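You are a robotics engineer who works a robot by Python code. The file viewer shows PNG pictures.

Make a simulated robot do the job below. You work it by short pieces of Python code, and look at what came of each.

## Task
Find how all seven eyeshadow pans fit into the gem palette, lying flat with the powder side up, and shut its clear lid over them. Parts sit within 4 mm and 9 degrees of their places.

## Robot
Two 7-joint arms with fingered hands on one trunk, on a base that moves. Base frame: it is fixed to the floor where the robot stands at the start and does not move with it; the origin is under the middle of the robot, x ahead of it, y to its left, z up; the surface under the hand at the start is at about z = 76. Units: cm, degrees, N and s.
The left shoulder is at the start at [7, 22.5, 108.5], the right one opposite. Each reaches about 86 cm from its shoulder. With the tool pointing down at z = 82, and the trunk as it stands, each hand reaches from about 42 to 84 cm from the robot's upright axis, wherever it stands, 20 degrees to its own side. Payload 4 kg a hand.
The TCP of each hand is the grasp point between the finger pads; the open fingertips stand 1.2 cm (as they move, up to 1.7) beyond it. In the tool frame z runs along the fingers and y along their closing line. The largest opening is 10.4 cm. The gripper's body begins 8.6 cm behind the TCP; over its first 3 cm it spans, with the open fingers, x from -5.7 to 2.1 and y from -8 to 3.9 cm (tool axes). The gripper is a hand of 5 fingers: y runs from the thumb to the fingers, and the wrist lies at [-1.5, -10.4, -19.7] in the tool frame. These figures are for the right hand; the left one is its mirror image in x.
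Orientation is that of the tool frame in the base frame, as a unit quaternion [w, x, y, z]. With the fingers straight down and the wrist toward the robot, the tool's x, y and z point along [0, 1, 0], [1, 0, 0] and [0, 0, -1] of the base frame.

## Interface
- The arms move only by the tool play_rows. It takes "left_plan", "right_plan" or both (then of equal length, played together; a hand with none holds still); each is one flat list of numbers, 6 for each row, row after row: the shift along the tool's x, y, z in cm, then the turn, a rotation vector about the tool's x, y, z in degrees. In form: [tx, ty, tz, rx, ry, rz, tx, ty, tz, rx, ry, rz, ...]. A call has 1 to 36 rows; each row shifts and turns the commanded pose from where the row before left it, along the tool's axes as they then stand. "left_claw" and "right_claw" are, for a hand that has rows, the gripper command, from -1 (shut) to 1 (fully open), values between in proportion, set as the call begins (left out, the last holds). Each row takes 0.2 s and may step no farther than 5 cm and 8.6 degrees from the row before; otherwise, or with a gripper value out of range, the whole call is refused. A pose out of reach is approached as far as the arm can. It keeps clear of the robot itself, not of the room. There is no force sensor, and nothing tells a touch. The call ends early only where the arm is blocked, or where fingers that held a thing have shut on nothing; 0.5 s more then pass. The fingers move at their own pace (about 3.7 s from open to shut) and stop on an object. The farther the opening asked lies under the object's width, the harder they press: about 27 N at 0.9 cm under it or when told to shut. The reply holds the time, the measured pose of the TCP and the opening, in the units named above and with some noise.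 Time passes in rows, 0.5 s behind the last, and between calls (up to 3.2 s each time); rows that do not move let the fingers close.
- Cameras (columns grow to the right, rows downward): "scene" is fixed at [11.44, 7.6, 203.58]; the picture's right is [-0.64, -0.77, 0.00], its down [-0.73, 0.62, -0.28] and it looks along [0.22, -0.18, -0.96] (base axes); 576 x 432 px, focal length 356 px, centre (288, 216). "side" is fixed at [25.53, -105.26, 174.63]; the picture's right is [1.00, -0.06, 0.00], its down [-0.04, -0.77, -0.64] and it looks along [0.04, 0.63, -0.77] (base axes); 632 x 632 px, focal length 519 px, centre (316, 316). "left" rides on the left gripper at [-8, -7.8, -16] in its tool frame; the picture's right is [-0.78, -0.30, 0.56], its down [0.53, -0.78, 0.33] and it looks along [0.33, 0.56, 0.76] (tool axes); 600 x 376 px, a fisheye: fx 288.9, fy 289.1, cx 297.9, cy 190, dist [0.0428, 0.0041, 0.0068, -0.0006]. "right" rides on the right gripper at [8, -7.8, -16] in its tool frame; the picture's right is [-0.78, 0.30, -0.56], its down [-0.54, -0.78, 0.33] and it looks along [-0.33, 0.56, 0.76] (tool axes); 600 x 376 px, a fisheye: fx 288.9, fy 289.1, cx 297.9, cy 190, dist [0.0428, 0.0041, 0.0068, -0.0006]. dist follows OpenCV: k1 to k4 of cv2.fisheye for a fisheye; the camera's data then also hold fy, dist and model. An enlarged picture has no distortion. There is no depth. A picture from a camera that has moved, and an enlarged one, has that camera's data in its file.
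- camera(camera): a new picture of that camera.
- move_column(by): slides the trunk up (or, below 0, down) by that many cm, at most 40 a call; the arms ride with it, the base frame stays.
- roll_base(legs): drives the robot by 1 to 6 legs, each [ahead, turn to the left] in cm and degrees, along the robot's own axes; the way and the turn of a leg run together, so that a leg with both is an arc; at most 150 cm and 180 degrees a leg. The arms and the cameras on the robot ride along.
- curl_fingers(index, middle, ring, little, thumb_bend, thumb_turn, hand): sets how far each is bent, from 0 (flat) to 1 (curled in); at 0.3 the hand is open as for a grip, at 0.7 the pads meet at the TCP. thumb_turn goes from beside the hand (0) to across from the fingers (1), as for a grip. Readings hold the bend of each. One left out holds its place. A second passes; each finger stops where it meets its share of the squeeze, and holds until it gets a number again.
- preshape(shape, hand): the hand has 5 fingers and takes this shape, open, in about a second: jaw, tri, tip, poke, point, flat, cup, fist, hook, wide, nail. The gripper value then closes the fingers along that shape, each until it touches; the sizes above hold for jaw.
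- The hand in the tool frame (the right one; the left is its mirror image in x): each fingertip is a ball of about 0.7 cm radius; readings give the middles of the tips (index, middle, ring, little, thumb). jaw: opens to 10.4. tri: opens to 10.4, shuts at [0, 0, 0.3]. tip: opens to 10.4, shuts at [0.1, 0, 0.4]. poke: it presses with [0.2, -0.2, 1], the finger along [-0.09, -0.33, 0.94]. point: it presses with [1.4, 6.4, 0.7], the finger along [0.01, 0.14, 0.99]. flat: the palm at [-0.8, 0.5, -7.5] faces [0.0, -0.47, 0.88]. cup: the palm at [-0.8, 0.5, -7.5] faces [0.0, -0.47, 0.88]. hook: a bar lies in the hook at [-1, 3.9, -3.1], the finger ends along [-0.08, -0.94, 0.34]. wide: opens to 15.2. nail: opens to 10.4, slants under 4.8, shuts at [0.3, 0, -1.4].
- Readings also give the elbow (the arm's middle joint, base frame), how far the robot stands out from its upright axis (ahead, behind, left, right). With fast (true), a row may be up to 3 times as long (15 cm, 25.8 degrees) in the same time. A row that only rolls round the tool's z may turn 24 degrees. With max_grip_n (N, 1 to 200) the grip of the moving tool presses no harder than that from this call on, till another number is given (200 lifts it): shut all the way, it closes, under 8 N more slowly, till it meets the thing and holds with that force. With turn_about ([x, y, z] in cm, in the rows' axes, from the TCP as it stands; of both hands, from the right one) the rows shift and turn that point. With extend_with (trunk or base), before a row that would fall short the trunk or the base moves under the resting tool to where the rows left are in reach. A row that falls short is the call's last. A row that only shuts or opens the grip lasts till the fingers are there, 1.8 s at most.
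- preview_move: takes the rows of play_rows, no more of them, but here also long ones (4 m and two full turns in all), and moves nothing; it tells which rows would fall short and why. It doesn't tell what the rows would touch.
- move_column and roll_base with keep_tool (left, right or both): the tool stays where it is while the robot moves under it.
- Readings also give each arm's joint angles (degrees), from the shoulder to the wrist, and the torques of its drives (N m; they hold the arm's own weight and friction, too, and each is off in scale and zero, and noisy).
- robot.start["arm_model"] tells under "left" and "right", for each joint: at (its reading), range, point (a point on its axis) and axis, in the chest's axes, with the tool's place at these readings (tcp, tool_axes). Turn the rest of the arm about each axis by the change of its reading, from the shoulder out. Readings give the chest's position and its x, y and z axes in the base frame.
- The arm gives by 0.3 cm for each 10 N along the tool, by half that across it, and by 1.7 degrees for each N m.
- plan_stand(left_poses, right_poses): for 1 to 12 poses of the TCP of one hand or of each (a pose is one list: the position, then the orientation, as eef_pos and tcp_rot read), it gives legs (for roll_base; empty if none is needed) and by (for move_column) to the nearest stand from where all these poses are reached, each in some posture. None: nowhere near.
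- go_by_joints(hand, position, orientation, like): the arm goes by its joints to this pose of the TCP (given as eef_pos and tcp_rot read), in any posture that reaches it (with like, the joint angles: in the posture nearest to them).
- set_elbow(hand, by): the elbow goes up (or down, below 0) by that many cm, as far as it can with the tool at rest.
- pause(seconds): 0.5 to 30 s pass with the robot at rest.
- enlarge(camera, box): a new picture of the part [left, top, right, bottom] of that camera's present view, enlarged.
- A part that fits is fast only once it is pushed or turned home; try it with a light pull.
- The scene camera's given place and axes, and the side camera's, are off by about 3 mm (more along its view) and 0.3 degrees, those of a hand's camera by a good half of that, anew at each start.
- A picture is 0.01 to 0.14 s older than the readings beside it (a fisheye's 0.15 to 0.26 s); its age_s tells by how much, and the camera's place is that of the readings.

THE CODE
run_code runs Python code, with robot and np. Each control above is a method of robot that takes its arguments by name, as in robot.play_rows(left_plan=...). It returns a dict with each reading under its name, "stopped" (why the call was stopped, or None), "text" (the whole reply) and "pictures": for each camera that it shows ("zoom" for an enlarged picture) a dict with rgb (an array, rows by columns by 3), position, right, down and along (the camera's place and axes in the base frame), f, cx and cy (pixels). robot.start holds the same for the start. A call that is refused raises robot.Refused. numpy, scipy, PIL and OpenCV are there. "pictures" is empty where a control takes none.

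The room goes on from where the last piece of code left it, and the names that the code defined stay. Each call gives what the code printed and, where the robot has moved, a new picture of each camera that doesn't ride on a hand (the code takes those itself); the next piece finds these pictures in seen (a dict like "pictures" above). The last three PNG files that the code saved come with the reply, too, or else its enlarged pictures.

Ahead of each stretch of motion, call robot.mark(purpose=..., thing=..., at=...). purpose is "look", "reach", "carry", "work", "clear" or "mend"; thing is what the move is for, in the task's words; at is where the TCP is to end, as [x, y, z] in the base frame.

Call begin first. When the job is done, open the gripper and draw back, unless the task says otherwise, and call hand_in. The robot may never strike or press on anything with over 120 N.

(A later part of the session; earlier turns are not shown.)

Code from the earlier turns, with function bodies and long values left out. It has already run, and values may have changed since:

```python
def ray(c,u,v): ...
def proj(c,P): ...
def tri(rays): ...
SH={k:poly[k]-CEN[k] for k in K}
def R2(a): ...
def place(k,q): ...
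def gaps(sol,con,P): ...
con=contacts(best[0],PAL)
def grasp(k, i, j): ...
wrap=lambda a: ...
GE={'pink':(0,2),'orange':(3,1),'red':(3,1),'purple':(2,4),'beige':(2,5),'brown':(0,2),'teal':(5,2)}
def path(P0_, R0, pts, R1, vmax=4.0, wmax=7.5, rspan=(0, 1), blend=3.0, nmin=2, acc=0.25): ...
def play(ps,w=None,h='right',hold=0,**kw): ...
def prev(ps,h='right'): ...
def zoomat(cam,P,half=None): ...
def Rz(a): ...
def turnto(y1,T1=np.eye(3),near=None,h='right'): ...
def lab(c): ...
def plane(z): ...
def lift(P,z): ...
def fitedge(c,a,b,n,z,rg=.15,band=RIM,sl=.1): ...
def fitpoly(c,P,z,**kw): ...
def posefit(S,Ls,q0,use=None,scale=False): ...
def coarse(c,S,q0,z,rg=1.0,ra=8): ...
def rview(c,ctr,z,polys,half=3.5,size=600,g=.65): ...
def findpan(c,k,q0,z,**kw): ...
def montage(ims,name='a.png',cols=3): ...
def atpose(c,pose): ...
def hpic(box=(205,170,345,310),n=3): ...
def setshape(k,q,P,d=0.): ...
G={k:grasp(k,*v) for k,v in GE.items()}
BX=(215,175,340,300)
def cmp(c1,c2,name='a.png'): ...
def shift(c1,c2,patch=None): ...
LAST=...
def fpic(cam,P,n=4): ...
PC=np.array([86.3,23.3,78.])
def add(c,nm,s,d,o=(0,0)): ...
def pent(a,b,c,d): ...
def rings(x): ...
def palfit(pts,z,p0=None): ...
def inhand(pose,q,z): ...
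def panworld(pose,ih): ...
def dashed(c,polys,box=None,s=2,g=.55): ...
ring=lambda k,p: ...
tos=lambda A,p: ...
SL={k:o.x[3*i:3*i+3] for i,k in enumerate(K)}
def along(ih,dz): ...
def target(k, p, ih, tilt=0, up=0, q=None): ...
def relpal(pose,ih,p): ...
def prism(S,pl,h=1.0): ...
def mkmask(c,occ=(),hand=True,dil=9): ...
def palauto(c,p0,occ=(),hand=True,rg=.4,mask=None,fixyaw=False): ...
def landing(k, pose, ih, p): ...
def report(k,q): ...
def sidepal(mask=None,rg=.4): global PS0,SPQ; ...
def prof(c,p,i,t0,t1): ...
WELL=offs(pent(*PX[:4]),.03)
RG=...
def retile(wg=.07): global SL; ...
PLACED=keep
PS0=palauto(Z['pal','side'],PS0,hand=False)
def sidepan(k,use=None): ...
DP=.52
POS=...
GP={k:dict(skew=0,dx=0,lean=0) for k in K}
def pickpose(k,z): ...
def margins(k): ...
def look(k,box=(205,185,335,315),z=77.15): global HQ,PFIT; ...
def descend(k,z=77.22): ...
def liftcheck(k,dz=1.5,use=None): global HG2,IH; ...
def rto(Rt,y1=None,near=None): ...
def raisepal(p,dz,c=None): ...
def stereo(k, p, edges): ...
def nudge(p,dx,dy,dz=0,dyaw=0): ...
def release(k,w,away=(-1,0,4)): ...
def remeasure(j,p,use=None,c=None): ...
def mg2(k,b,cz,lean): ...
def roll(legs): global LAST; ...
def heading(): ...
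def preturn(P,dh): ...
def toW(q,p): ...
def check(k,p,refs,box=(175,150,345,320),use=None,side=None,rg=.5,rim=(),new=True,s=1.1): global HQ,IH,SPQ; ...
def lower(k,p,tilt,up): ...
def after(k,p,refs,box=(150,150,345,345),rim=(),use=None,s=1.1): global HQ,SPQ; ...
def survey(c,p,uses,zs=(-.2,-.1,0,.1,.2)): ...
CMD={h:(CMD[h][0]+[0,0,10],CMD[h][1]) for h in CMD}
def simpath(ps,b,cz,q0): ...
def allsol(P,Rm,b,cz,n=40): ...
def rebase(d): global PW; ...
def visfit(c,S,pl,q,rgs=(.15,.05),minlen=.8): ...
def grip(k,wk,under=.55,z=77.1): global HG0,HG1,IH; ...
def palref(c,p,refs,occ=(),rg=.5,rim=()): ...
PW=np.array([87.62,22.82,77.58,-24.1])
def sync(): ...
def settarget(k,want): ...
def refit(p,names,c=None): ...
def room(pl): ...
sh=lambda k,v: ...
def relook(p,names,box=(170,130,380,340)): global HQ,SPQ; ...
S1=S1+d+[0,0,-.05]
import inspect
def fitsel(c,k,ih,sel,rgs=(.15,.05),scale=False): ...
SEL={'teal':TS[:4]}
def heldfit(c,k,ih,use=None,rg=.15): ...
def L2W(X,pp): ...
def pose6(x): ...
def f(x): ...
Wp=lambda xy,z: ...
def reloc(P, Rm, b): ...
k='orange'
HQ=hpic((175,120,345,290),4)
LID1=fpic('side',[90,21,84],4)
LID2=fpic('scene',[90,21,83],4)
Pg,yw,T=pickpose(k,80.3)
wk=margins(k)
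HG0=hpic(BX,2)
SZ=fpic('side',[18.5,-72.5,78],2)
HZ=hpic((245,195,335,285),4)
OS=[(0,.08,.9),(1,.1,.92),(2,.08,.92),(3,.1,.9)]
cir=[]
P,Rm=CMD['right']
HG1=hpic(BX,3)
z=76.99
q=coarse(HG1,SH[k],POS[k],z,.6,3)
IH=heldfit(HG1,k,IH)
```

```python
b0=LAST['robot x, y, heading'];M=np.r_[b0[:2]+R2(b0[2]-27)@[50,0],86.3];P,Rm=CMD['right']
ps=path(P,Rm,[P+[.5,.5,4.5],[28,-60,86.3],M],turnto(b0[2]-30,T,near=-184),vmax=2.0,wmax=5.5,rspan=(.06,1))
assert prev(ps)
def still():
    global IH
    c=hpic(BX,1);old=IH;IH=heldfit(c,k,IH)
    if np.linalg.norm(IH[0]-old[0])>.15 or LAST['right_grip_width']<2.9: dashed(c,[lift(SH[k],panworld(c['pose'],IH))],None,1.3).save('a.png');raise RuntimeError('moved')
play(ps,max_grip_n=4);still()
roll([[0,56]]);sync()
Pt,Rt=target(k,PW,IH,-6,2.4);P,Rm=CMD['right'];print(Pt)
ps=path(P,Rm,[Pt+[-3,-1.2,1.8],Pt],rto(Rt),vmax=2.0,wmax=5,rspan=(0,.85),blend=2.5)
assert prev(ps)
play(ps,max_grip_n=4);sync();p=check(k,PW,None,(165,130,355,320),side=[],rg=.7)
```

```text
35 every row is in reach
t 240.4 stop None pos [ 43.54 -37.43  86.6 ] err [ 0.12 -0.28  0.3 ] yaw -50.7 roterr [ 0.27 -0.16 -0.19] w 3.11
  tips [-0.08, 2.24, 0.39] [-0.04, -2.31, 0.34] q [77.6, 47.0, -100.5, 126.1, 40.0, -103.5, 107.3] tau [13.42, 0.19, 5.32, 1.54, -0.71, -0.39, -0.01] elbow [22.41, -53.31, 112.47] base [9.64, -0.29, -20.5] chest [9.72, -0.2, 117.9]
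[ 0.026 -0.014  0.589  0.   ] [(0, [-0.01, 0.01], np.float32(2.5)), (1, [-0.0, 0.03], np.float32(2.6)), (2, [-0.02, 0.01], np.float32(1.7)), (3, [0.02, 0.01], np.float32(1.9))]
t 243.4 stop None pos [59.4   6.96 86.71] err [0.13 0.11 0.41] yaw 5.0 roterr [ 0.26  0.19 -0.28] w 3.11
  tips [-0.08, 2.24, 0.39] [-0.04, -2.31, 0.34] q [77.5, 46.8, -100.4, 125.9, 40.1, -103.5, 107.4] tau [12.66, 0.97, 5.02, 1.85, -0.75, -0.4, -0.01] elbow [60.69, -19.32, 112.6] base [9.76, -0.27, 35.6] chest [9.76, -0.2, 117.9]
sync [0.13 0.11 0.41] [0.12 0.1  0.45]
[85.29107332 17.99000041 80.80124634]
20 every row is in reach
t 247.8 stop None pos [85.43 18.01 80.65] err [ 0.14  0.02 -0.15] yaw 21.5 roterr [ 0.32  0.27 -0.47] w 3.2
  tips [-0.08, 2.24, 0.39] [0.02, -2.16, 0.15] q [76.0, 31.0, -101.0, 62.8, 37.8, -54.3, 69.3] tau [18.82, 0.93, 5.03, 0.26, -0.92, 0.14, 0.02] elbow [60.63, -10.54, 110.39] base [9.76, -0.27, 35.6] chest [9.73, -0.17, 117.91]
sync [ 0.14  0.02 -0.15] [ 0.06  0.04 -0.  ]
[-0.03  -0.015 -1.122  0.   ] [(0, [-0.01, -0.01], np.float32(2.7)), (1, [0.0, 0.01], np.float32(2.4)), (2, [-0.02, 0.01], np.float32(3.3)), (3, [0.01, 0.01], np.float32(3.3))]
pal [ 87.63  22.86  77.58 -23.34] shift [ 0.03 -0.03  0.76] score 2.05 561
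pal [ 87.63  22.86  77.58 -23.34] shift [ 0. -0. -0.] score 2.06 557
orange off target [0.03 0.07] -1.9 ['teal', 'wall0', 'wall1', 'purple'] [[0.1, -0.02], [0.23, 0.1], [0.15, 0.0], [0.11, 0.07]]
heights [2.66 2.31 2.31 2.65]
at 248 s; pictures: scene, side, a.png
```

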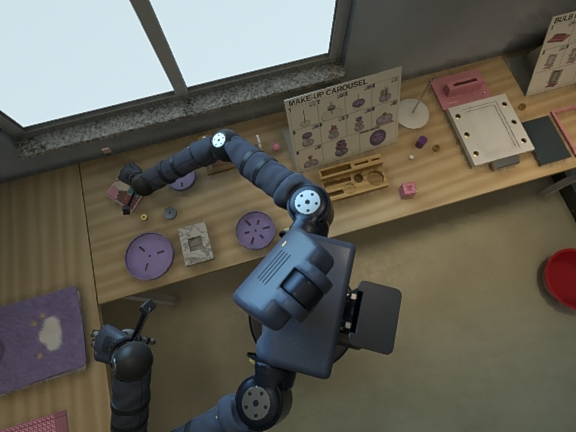

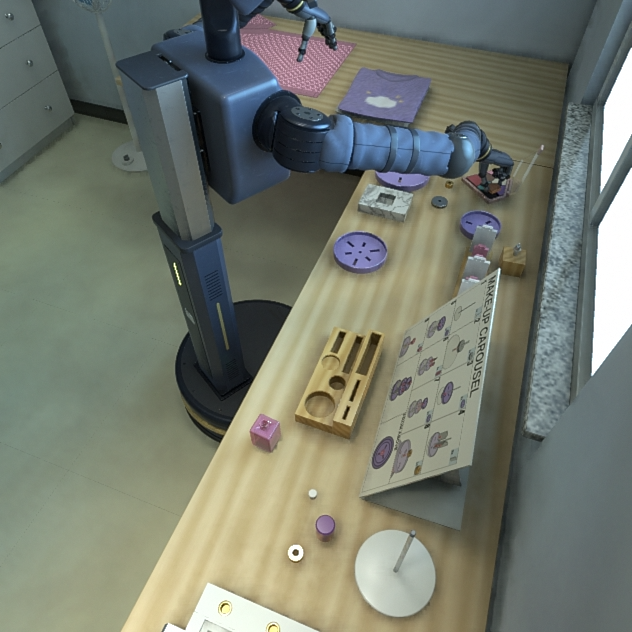

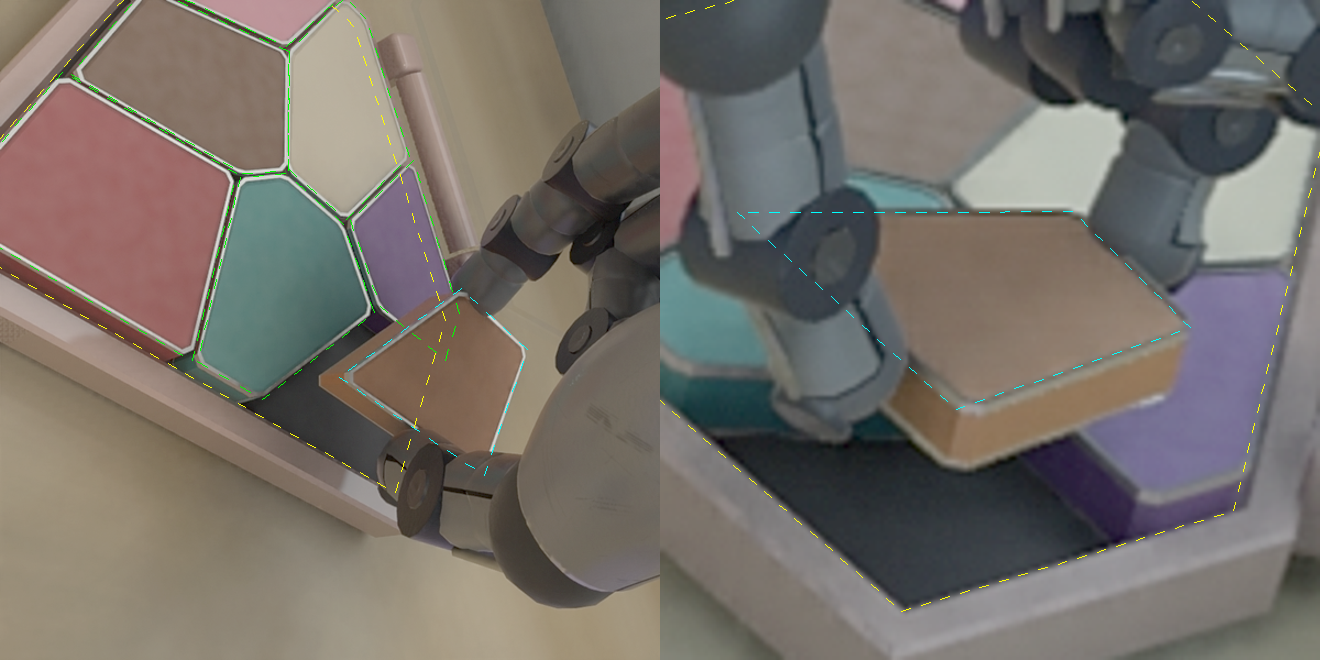

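```python
OSD=[(0,.08,.55),(2,.12,.88),(3,.1,.6)]
p=check(k,p,None,side=OSD,new=False,rg=.1);s_=stereo(k,p,OSD);dz=float(np.median([a for a,b in s_]))
assert abs(dz)<.3
p=raisepal(p,dz);settarget(k,{'wall0':.12,'wall1':.07,'teal':.11,'purple':.10})
lower(k,p,-6,1.12)
p=check(k,p,None,(150,135,340,325),side=OSD,rg=.3)
```

```text
[-0.001 -0.     0.003  0.   ] [(0, [-0.01, -0.01], np.float32(2.7)), (1, [0.0, 0.0], np.float32(2.4)), (2, [-0.02, 0.01], np.float32(3.3)), (3, [0.01, 0.01], np.float32(3.3))]
pal [ 87.63  22.86  77.58 -23.35] shift [ 0.  0. -0.] score 2.06 557
pal [ 87.63  22.86  77.58 -23.35] shift [0. 0. 0.] score 2.06 557
orange off target [0.03 0.07] -1.9 ['teal', 'wall0', 'wall1', 'purple'] [[0.1, -0.02], [0.23, 0.1], [0.15, 0.01], [0.11, 0.07]]
heights [2.66 2.31 2.31 2.65]
stereo dz [(np.float64(-0.02), np.float64(21.8)), (np.float64(0.03), np.float64(-25.2)), (np.float64(-0.25), np.float64(6.2))]
stereo dz [(np.float64(-0.02), np.float64(21.8)), (np.float64(0.03), np.float64(-25.2)), (np.float64(-0.25), np.float64(6.2))]
orange off target [0. 0.] 0.0 ['teal', 'wall0', 'wall1', 'purple'] [[0.09, 0.1], [0.11, 0.12], [0.08, 0.04], [0.08, 0.13]]
to [85.4  17.98 79.5 ]
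t 248.8 stop None pos [85.43 17.97 79.47] err [ 0.03 -0.01 -0.03] yaw 23.6 roterr [ 0.56  0.27 -0.19] w 3.22
  tips [-0.08, 2.24, 0.39] [0.02, -2.16, 0.15] q [74.7, 31.1, -101.1, 62.0, 37.1, -51.5, 68.3] tau [18.77, 0.27, 4.98, -0.06, -0.89, 0.13, 0.05] elbow [60.31, -10.79, 109.85] base [9.76, -0.27, 35.6] chest [9.73, -0.18, 117.91]
[-0.034  0.075  0.977  0.   ] [(0, [0.01, -0.01], np.float32(2.5)), (1, [-0.01, -0.01], np.float32(2.3)), (2, [0.02, -0.02], np.float32(3.2)), (3, [-0.01, -0.01], np.float32(3.2))]
pal [ 87.61  22.86  77.56 -23.64] shift [-0.04  0.05 -0.3 ] score 2.05 616
pal [ 87.61  22.86  77.56 -23.64] shift [-0.  0.  0.] score 2.04 606
orange off target [ 0.15 -0.02] 1.3 ['teal', 'wall0', 'wall1', 'purple'] [[0.12, 0.22], [0.14, 0.24], [-0.07, -0.04], [-0.05, 0.05]]
heights [1.48 1.12 1.14 1.47]
stereo dz [(np.float64(-0.06), np.float64(22.1)), (np.float64(-0.03), np.float64(-25.8)), (np.float64(0.13), np.float64(6.2))]
at 249 s; pictures: scene, side, a.png
```

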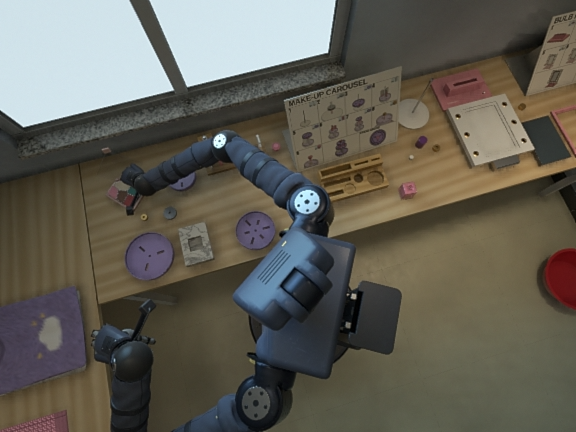

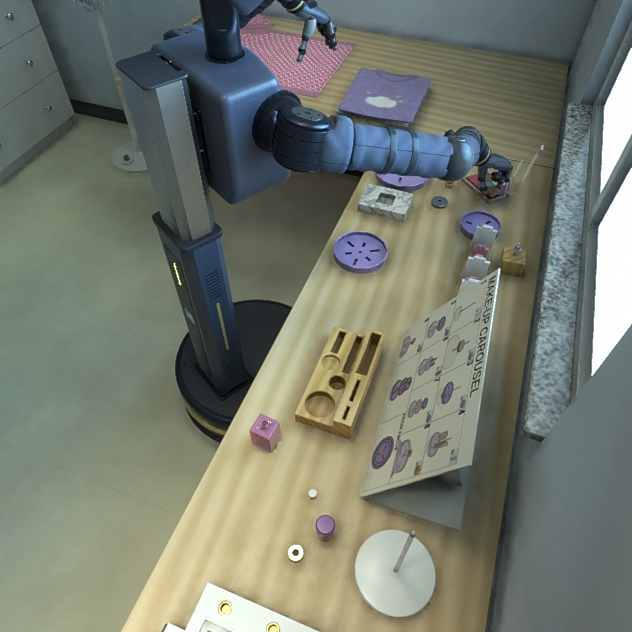

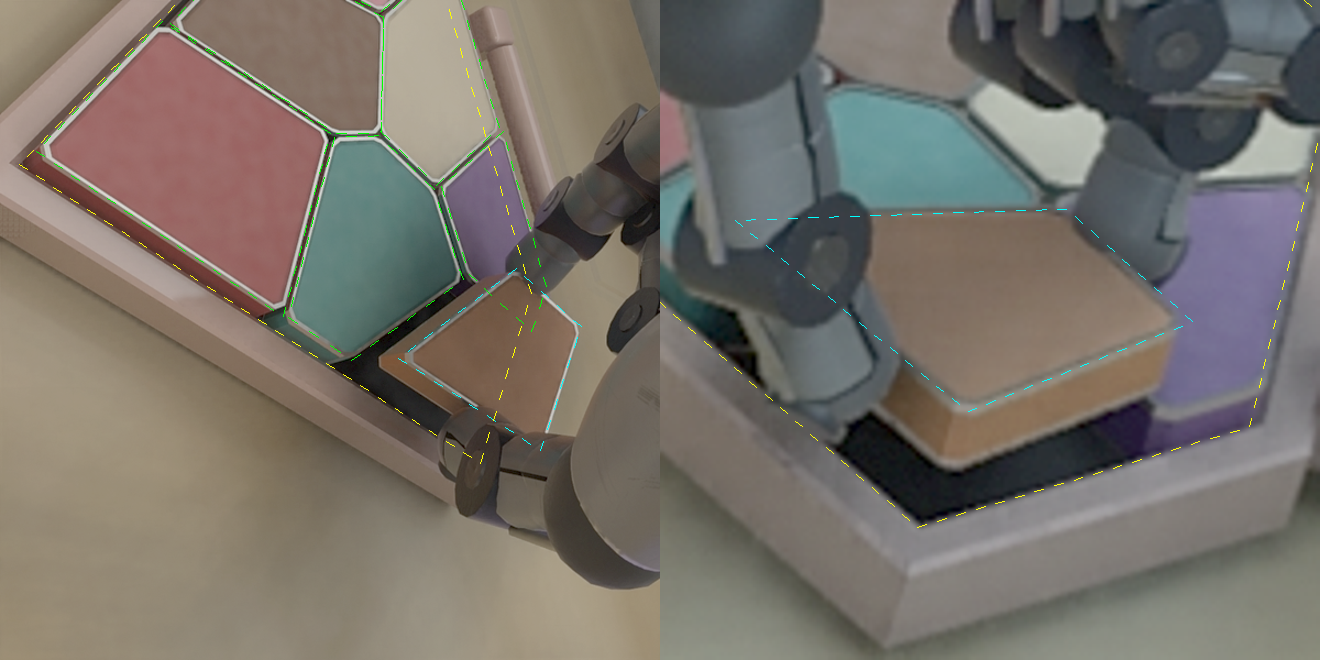

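```python
HZ=hpic((245,200,335,290),3);fitsel(HZ,k,IH,SEL[k],scale=True);IH2=fitsel(HZ,k,IH,SEL[k])
SPQ=fpic('side',PC,4);A=lift(SH[k],panworld(HZ['pose'],IH2));B=(A-p[:3])@Rz(p[3])@Rz(PS0[3]).T+PS0[:3];u=proj(SPQ,B.mean(0)).astype(int)
up_=panworld(HZ['pose'],IH2)[1][:,2]
q,hts=landing(k,HZ['pose'],IH2,p);report(k,q)
montage([dashed(HZ,[A,A-up_],None,1.4),dashed(SPQ,[B,B-up_,ring('it',PS0),lift(place('purple',toW(PLACED['purple'],PS0)),PS0[2]+1-DP)],(u[0]-72,u[1]-52,u[0]+78,u[1]+98),840/150)],cols=2)
```

```text
[ 0.017 -0.013  0.239  0.003] [(0, [0.0, 0.0], np.float32(2.8)), (1, [-0.02, 0.01], np.float32(2.5)), (2, [0.02, -0.01], np.float32(3.9)), (3, [-0.0, -0.0], np.float32(4.0))]
[ 0.016 -0.013  0.315  0.   ] [(0, [0.01, 0.01], np.float32(2.9)), (1, [-0.01, 0.02], np.float32(2.5)), (2, [0.02, -0.01], np.float32(3.9)), (3, [-0.0, -0.0], np.float32(4.0))]
orange off target [ 0.13 -0.02] 1.6 ['teal', 'wall0', 'wall1', 'purple'] [[0.11, 0.24], [0.11, 0.23], [-0.06, -0.01], [-0.04, 0.07]]
at 249 s; pictures: a.png
```

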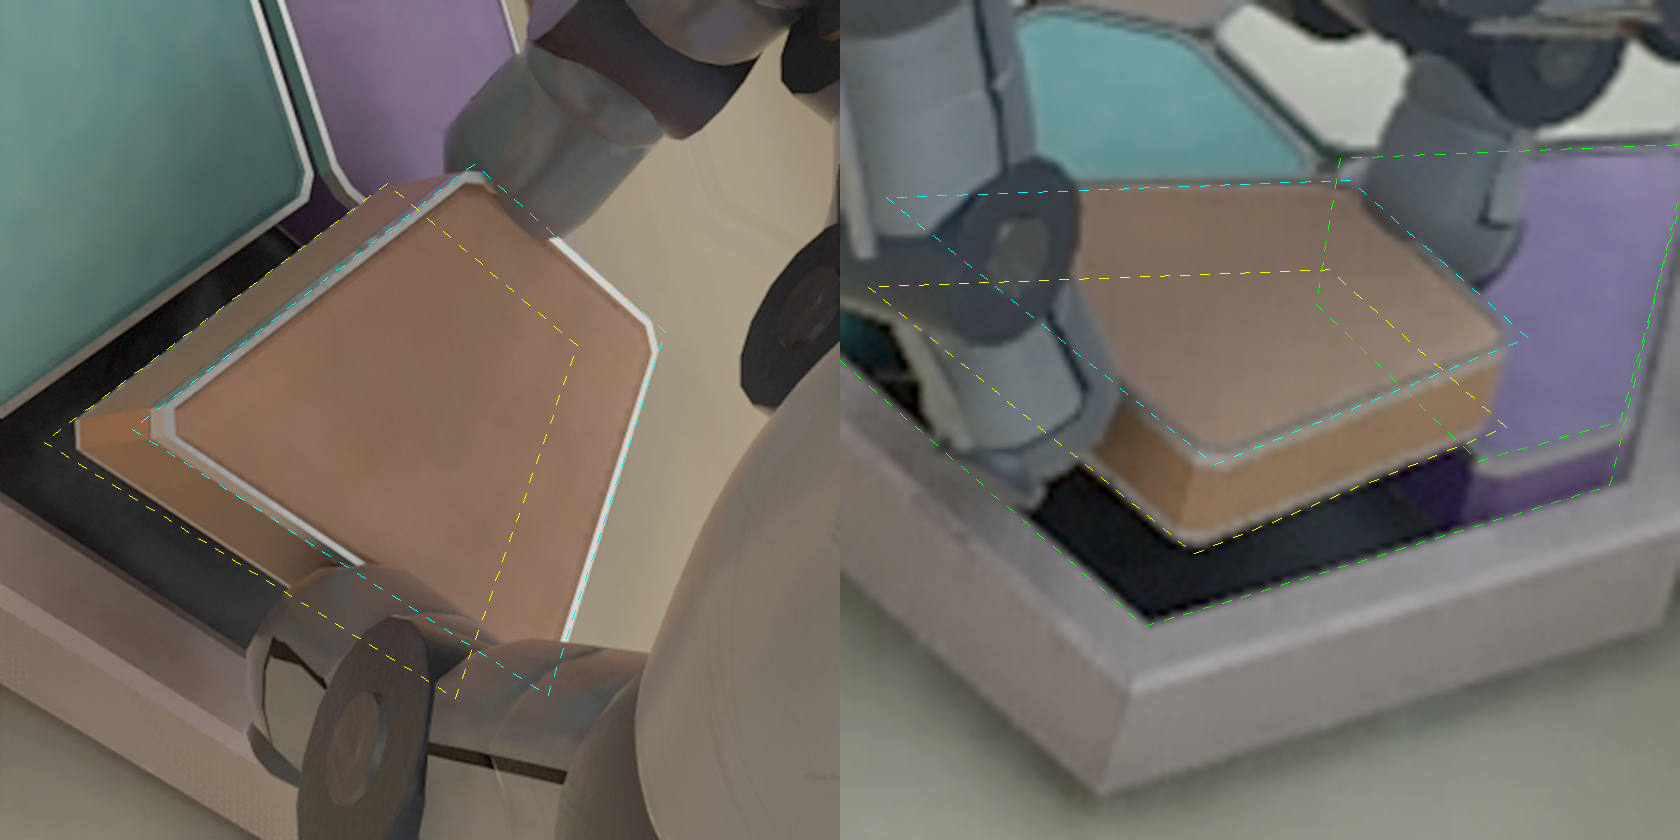

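```python
p=raisepal(p,-.04)
lower(k,p,-6.5,.56)
p=check(k,p,None,(150,135,340,325),side=OSD,rg=.3)
```

```text
to [85.3  18.03 78.91]
t 250.3 stop None pos [85.31 17.97 78.99] err [ 0.01 -0.06  0.08] yaw 22.6 roterr [ 0.26 -0.05  0.07] w 3.22
  tips [-0.08, 2.24, 0.39] [0.02, -2.16, 0.15] q [74.0, 30.5, -101.1, 61.6, 35.3, -52.2, 70.5] tau [18.52, 0.35, 4.91, -0.16, -0.77, 0.19, -0.05] elbow [60.08, -10.34, 109.3] base [9.76, -0.27, 35.6] chest [9.73, -0.17, 117.91]
[ 0.006 -0.008 -0.222  0.   ] [(0, [0.01, -0.01], np.float32(2.4)), (1, [-0.02, -0.02], np.float32(2.2)), (2, [0.02, -0.02], np.float32(3.2)), (3, [-0.01, -0.01], np.float32(3.3))]
pal [ 87.67  22.86  77.52 -23.97] shift [ 0.02  0.05 -0.33] score 2.02 603
pal [ 87.67  22.86  77.52 -23.98] shift [-0. -0. -0.] score 2.01 596
orange off target [ 0.01 -0.02] 0.1 ['teal', 'wall0', 'wall1', 'purple'] [[0.11, 0.13], [0.1, 0.11], [0.05, 0.02], [0.08, 0.14]]
heights [0.95 0.56 0.57 0.94]
stereo dz [(np.float64(-0.08), np.float64(22.3)), (np.float64(-0.06), np.float64(-26.3)), (np.float64(0.02), np.float64(5.2))]
at 250 s; pictures: scene, side, a.png
```

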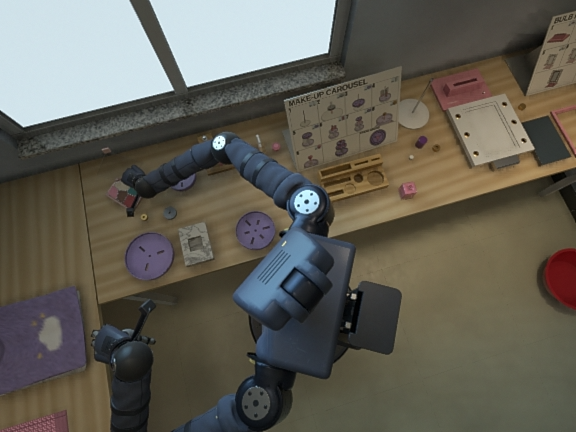

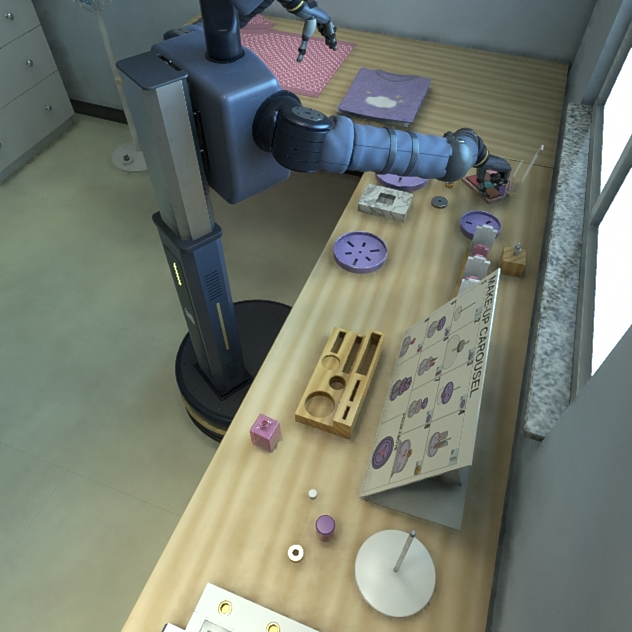

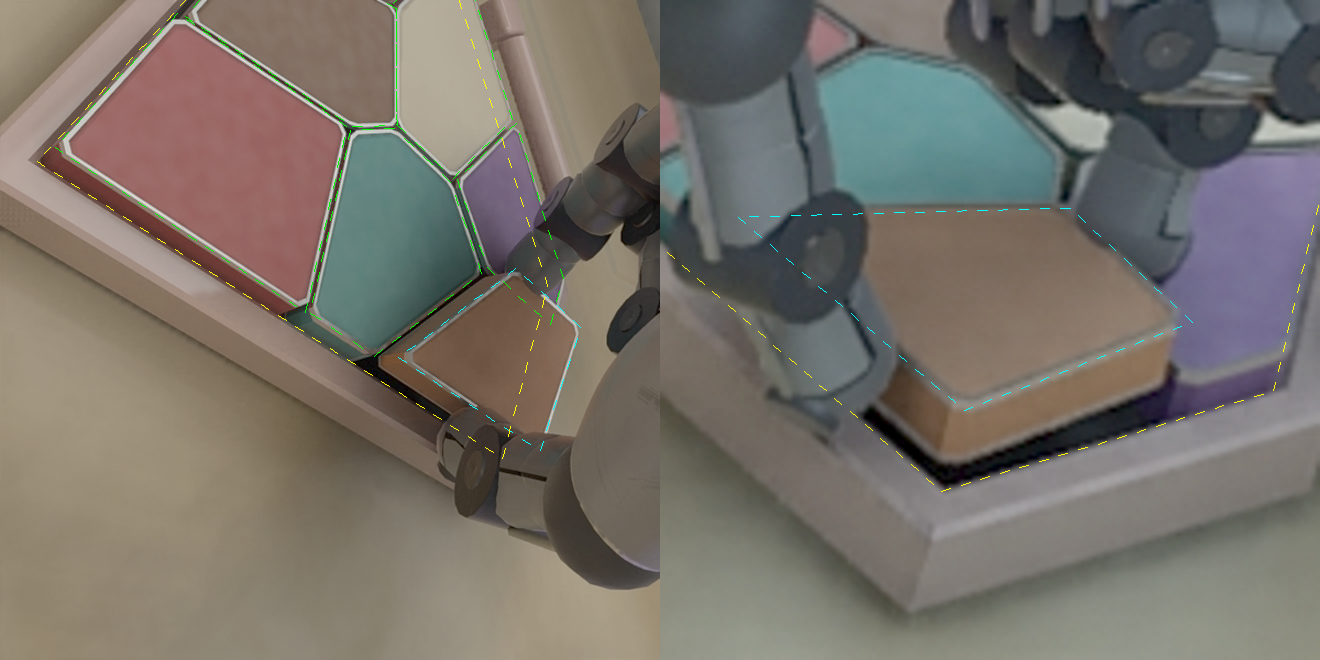

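```python
p=raisepal(p,-.06)
Pt,Rt=target(k,p,IH,-4,.58);P,Rm=CMD['right'];print(Pt-P)
play(path(P,Rm,[Pt],Rt,vmax=.2,wmax=1.5),hold=1)
p=check(k,p,None,(150,135,340,325),side=OSD,rg=.3)
q,hts=landing(k,HQ['pose'],IH,p);gp=np.array([g_ for c,g_ in zip(con,gaps({**PLACED,k:q},con,WELL)) if k in (c[0],c[2])])
if gp.min()>-.015:
    release(k,G[k]['w']+.6,(-1.5,-.5,4.5));p=after(k,p,None,(150,130,320,300))
```

```text
[ 0.10873554  0.01716346 -0.1100082 ]
t 251.4 stop None pos [85.32 18.08 78.94] err [-0.09  0.03  0.14] yaw 22.3 roterr [ 0.14 -0.1  -0.12] w 3.25
  tips [-0.08, 2.24, 0.39] [0.02, -2.16, 0.15] q [74.3, 29.2, -100.5, 58.7, 39.5, -52.3, 66.3] tau [17.3, 0.38, 3.86, -0.06, -0.34, 0.07, 0.0] elbow [60.02, -9.62, 109.61] base [9.76, -0.27, 35.6] chest [9.66, -0.21, 117.92]
[ 0.015  0.008 -0.028  0.   ] [(0, [0.01, -0.0], np.float32(2.4)), (1, [-0.01, -0.0], np.float32(2.4)), (2, [0.01, -0.01], np.float32(3.2)), (3, [-0.01, -0.01], np.float32(3.2))]
pal [ 87.64  22.78  77.46 -23.69] shift [-0.08 -0.08  0.28] score 2.03 605
pal [ 87.64  22.78  77.46 -23.69] shift [0. 0. 0.] score 2.04 607
orange off target [0.02 0.06] -0.3 ['teal', 'wall0', 'wall1', 'purple'] [[0.05, 0.04], [0.19, 0.17], [0.11, 0.05], [0.03, 0.07]]
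heights [0.82 0.58 0.59 0.81]
stereo dz [(np.float64(-0.14), np.float64(21.9)), (np.float64(-0.11), np.float64(-25.8)), (np.float64(-0.11), np.float64(6.0))]
t 254.3 stop None pos [83.91 17.58 83.32] err [0.   0.03 0.02] yaw 22.2 roterr [ 0.28  0.08 -0.22] w 4.07
  tips [0.03, 2.74, 0.42] [0.03, -2.79, 0.26] q [78.9, 33.9, -100.7, 69.5, 40.8, -58.6, 67.3] tau [18.67, 0.47, 5.47, -0.05, -0.74, 0.03, -0.04] elbow [60.94, -12.12, 112.16] base [9.76, -0.27, 35.6] chest [9.73, -0.17, 117.9]
pal [ 87.75  22.75  77.46 -23.8 ] shift [ 0.1  -0.02 -0.11] score 1.89 1103
pal [ 87.75  22.75  77.46 -23.81] shift [-0.  0. -0.] score 1.89 1114
orange [ 85.28  18.   205.34] res 0.04 q [3.9 3.3 3.  3.3] area 11.74 [4.02 4.42 3.3  2.54] [119.2  58.1  94.1  88.6]
orange off target [-0.15  0.06] -0.5 ['teal', 'wall0', 'wall1', 'purple'] [[0.01, -0.02], [0.08, 0.05], [0.24, 0.17], [0.16, 0.19]]
at 254 s; pictures: scene, side, a.png
```

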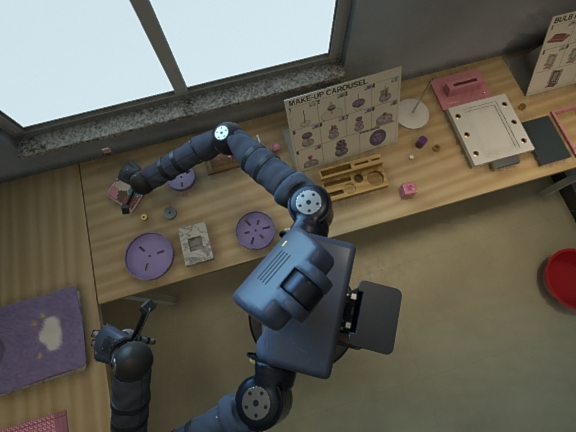

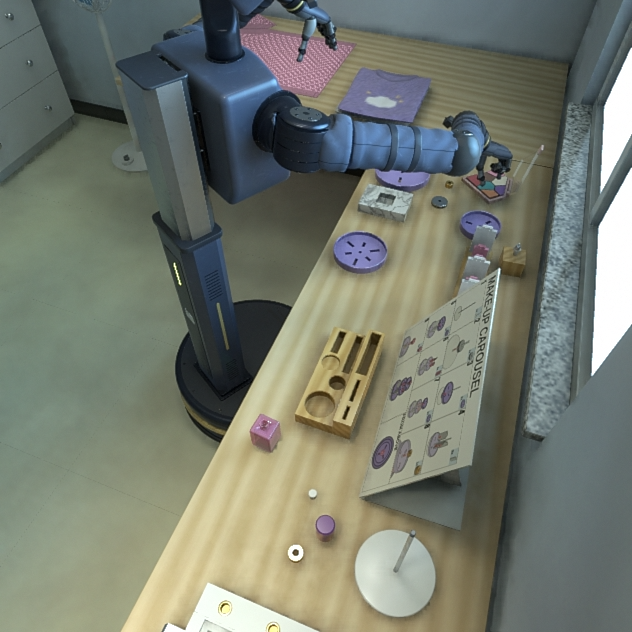

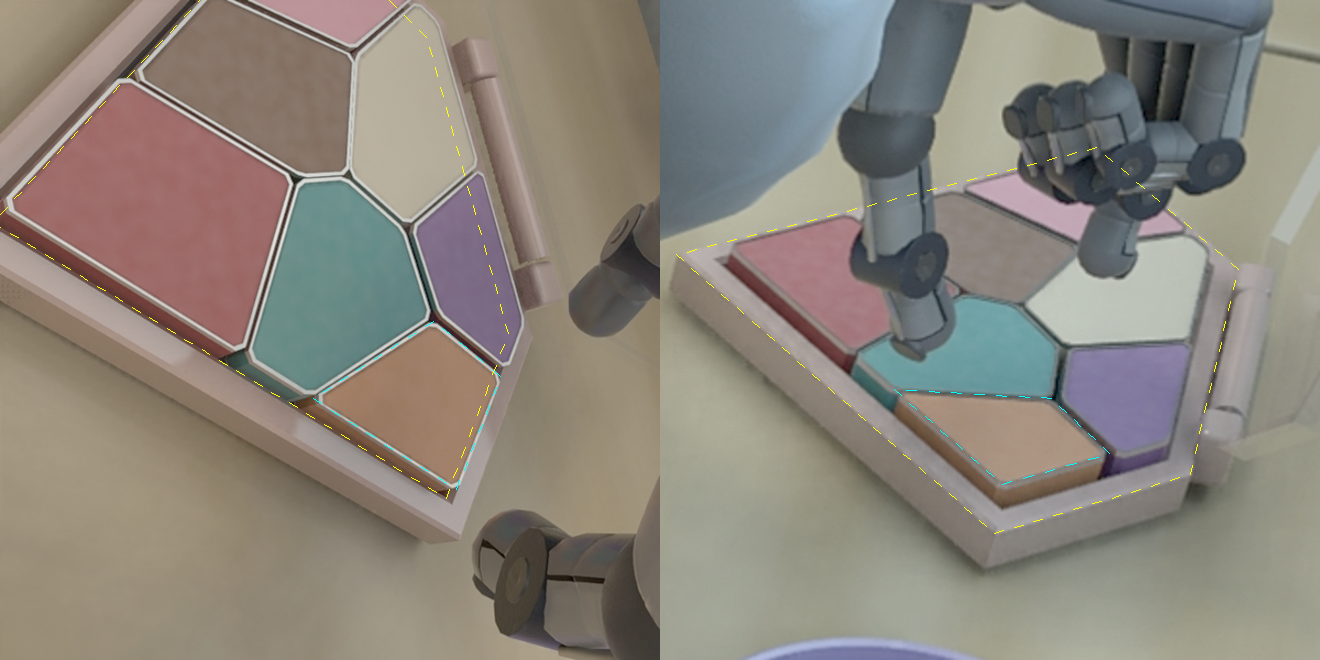

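```python
HQ=hpic((140,100,330,290),4);p[2]=77.64;p=palref(HQ,p,None,(),.3);refit(p,list(PLACED))
keepP,keepS=dict(PLACED),dict(SL);PLACED={};retile();IDEAL=dict(SL);PLACED=keepP
for j in PLACED: d=PLACED[j]-IDEAL[j];print(j,np.linalg.norm(d[:2]).round(2),round(wrap(d[2]),1))
montage([dashed(LID1,[],None,1.5,g=.7),dashed(LID2,[],(100,20,500,420),948/400,g=.7)],cols=2)
```

```text
pal [ 87.6   22.9   77.64 -23.76] shift [-0.15  0.14  0.05] score 2.14 1127
pal [ 87.6   22.9   77.64 -23.75] shift [ 0.   -0.    0.01] score 2.15 1136
pink [0.07 0.07 0.05] [(0, 0.01), (1, -0.01), (2, 0.0), (3, -0.02)]
beige [0.06 0.01 0.46] [(0, 0.02), (1, 0.0), (2, 0.02), (3, 0.05), (4, -0.0), (5, 0.02)]
purple [0.06 0.   0.96] [(0, 0.01), (1, 0.0), (2, 0.01), (3, 0.01), (4, 0.0)]
brown [ 0.06  0.03 -0.25] [(0, 0.03), (1, 0.01), (2, 0.01), (3, 0.02), (4, 0.01)]
red [0.03 0.01 0.2 ] [(0, 0.03), (1, 0.0), (2, 0.03), (3, 0.0)]
teal [0.06 0.03 0.26] [(0, 0.01), (1, 0.03), (2, 0.04), (3, 0.02), (4, 0.02), (5, 0.01)]
orange [ 0.02 -0.07 -0.15] [(0, 0.02), (1, 0.01), (2, 0.01), (3, 0.0)]
gap 0.113 std 0.017
pink 0.08 -0.1
beige 0.02 0.7
purple 0.11 -0.2
brown 0.09 0.2
red 0.05 0.1
teal 0.04 -0.2
orange 0.09 -0.9
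at 254 s; pictures: a.png
```

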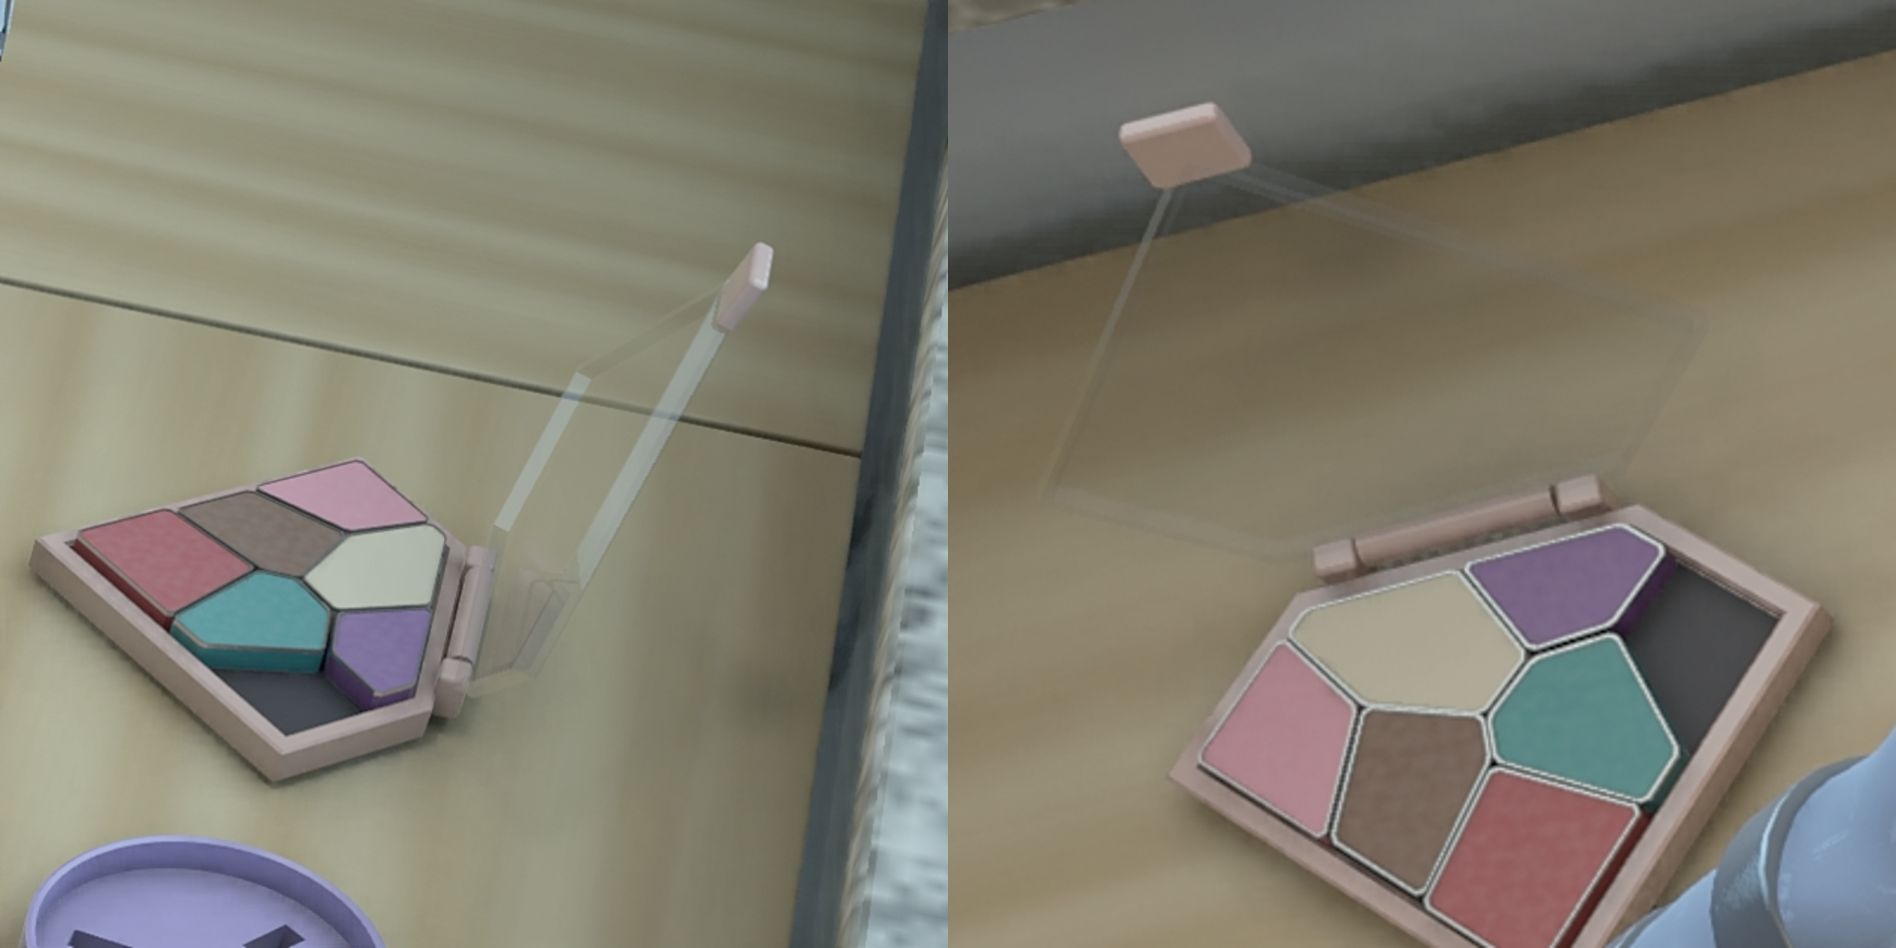

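```python
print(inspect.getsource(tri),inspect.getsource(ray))
s2=lambda x,y:np.array([(x-948)/(948/400)+100,y/(948/400)+20]);s1=lambda x,y:np.array([x,y])/1.5
pts={'tabL':((762,246),(1126,128)),'tabR':((763,283),(1213,108)),'cornerL':((580,376),(1047,493)),'cornerR':((573,580),(1704,318)),'hingeL':((476,550),(1317,553)),'hingeR':((451,690),(1599,484)),'rimR':((276,752),(1817,601)),'pinkV':((360,459),(1197,762))}
TP={}
for nme,(a,b) in pts.items():
    o=tri(LID1,s1(*a),LID2,s2(*b));X=o[0] if isinstance(o,tuple) else o;TP[nme]=X;print(nme,np.round(X,2),((X-PS0[:3])@Rz(PS0[3])).round(2))
print(PS0,RG if not callable(RG) else '')
S1=zoomat('side',[98,16,90],90);S2=zoomat('scene',[98,16,90],80)
montage([dashed(S1,[],None,1.2,g=.8),dashed(S2,[],None,758/576,g=.8)],cols=2)
```

```text
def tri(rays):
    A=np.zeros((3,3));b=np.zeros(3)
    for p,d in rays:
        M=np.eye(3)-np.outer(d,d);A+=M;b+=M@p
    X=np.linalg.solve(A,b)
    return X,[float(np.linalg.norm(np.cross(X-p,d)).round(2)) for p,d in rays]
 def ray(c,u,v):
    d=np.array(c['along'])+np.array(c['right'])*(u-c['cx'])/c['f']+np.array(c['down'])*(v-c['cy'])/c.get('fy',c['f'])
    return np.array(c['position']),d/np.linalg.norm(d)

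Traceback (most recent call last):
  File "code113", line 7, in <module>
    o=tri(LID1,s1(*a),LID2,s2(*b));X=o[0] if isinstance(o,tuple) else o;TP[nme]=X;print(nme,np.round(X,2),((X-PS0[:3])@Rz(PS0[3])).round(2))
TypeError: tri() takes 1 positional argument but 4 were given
at 254 s; pictures: none, as the robot has not moved
```

```python
for nme,(a,b) in pts.items():
    X,e=tri([ray(LID1,*s1(*a)),ray(LID2,*s2(*b))]);TP[nme]=X;print(nme,np.round(X,2),((X-PS0[:3])@Rz(PS0[3])).round(2),e)
print(PS0,RG)
S1=zoomat('side',[98,16,90],90);S2=zoomat('scene',[98,16,90],80)
montage([dashed(S1,[],None,1.2,g=.8),dashed(S2,[],None,758/576,g=.8)],cols=2)
```

```text
tabL [96.08 20.15 92.65] [ 9.29  0.9  14.81] [0.19, 0.19]
tabR [95.41 18.27 92.52] [ 9.44 -1.1  14.69] [0.3, 0.3]
cornerL [96.11 28.38 82.52] [5.96 8.43 4.69] [0.17, 0.17]
cornerR [88.77 12.48 85.54] [ 5.73 -9.09  7.71] [1.32, 1.32]
hingeL [92.66 24.47 78.54] [4.4  3.45 0.71] [0.06, 0.06]
hingeR [89.9  17.69 77.99] [ 4.64 -3.87  0.16] [0.1, 0.1]
rimR [83.42 15.11 77.78] [-0.22 -8.86 -0.05] [0.07, 0.07]
pinkV [90.13 30.13 78.21] [-0.22  7.59  0.38] [0.29, 0.29]
[ 87.23394696  23.11563509  77.83219861 -24.05544298] {'it': array([[-8.56169156e+00,  0.00000000e+00, -1.45000000e-01],
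       [ 7.60109453e-04, -7.76501362e+00, -1.45000000e-01],
       [ 3.54560430e+00, -4.30352567e+00, -1.45000000e-01],
       [ 3.54560430e+00,  4.30352567e+00, -1.45000000e-01],
       [ 7.60109453e-04,  7.76501362e+00, -1.45000000e-01]]), 'ic': array([[-8.77009599e+00,  0.00000000e+00,  0.00000000e+00],
       [ 4.30728690e-03, -7.95722576e+00,  0.00000000e+00],
       [ 3.68560430e+00, -4.36249364e+00,  0.00000000e+00],
       [ 3.68560430e+00,  4.36249364e+00,  0.00000000e+00],
       [ 4.30728690e-03,  7.95722576e+00,  0.00000000e+00]]), 'fl': array([[-8.48726141e+00,  8.88178420e-16, -5.60000000e-01],
       [-5.06739635e-04, -7.69636643e+00, -5.60000000e-01],
       [ 3.49560430e+00, -4.28246568e+00, -5.60000000e-01],
       [ 3.49560430e+00,  4.28246568e+00, -5.60000000e-01],
       [-5.06739635e-04,  7.69636643e+00, -5.60000000e-01]]), 'oc': array([[-9.55905562,  0.        ,  0.        ],
       [ 0.01773589, -8.68488598,  0.        ],
       [ 4.2156043 , -4.58572952,  0.        ],
       [ 4.2156043 ,  4.58572952,  0.        ],
       [ 0.01773589,  8.68488598,  0.        ]]), 'ot': array([[-9.69302989,  0.        , -0.12      ],
       [ 0.02001622, -8.80845093, -0.12      ],
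       [ 4.3056043 , -4.62363751, -0.12      ],
       [ 4.3056043 ,  4.62363751, -0.12      ],
       [ 0.02001622,  8.80845093, -0.12      ]]), 'ob': array([[-9.69302989,  0.        , -1.17      ],
       [ 0.02001622, -8.80845093, -1.17      ],
       [ 4.3056043 , -4.62363751, -1.17      ],
       [ 4.3056043 ,  4.62363751, -1.17      ],
       [ 0.02001622,  8.80845093, -1.17      ]])}
Traceback (most recent call last):
  File "code114", line 5, in <module>
    S1=zoomat('side',[98,16,90],90);S2=zoomat('scene',[98,16,90],80)
  File "code13", line 25, in zoomat
    return robot.enlarge(camera=cam,box=[int(u[0]-hx),int(u[1]-hy),int(u[0]-hx)+int(2*hx),int(u[1]-hy)+int(2*hy)])['pictures']['zoom']
           ~~~~~~~~~~~~~^^^^^^^^^^^^^^^^^^^^^^^^^^^^^^^^^^^^^^^^^^^^^^^^^^^^^^^^^^^^^^^^^^^^^^^^^^^^^^^^^^^^^^^^^^
Refused: 640 is not a number from 0 to 632
at 254 s; pictures: none, as the robot has not moved
```

```python
S1=robot.enlarge(camera='side',box=[432,70,632,270])['pictures']['zoom'];S2=robot.enlarge(camera='scene',box=[5,80,205,230])['pictures']['zoom']
montage([dashed(S1,[],None,1.5,g=.9),dashed(S2,[],None,1.5,g=.8)],cols=2)
```

```text
at 254 s; pictures: a.png
```

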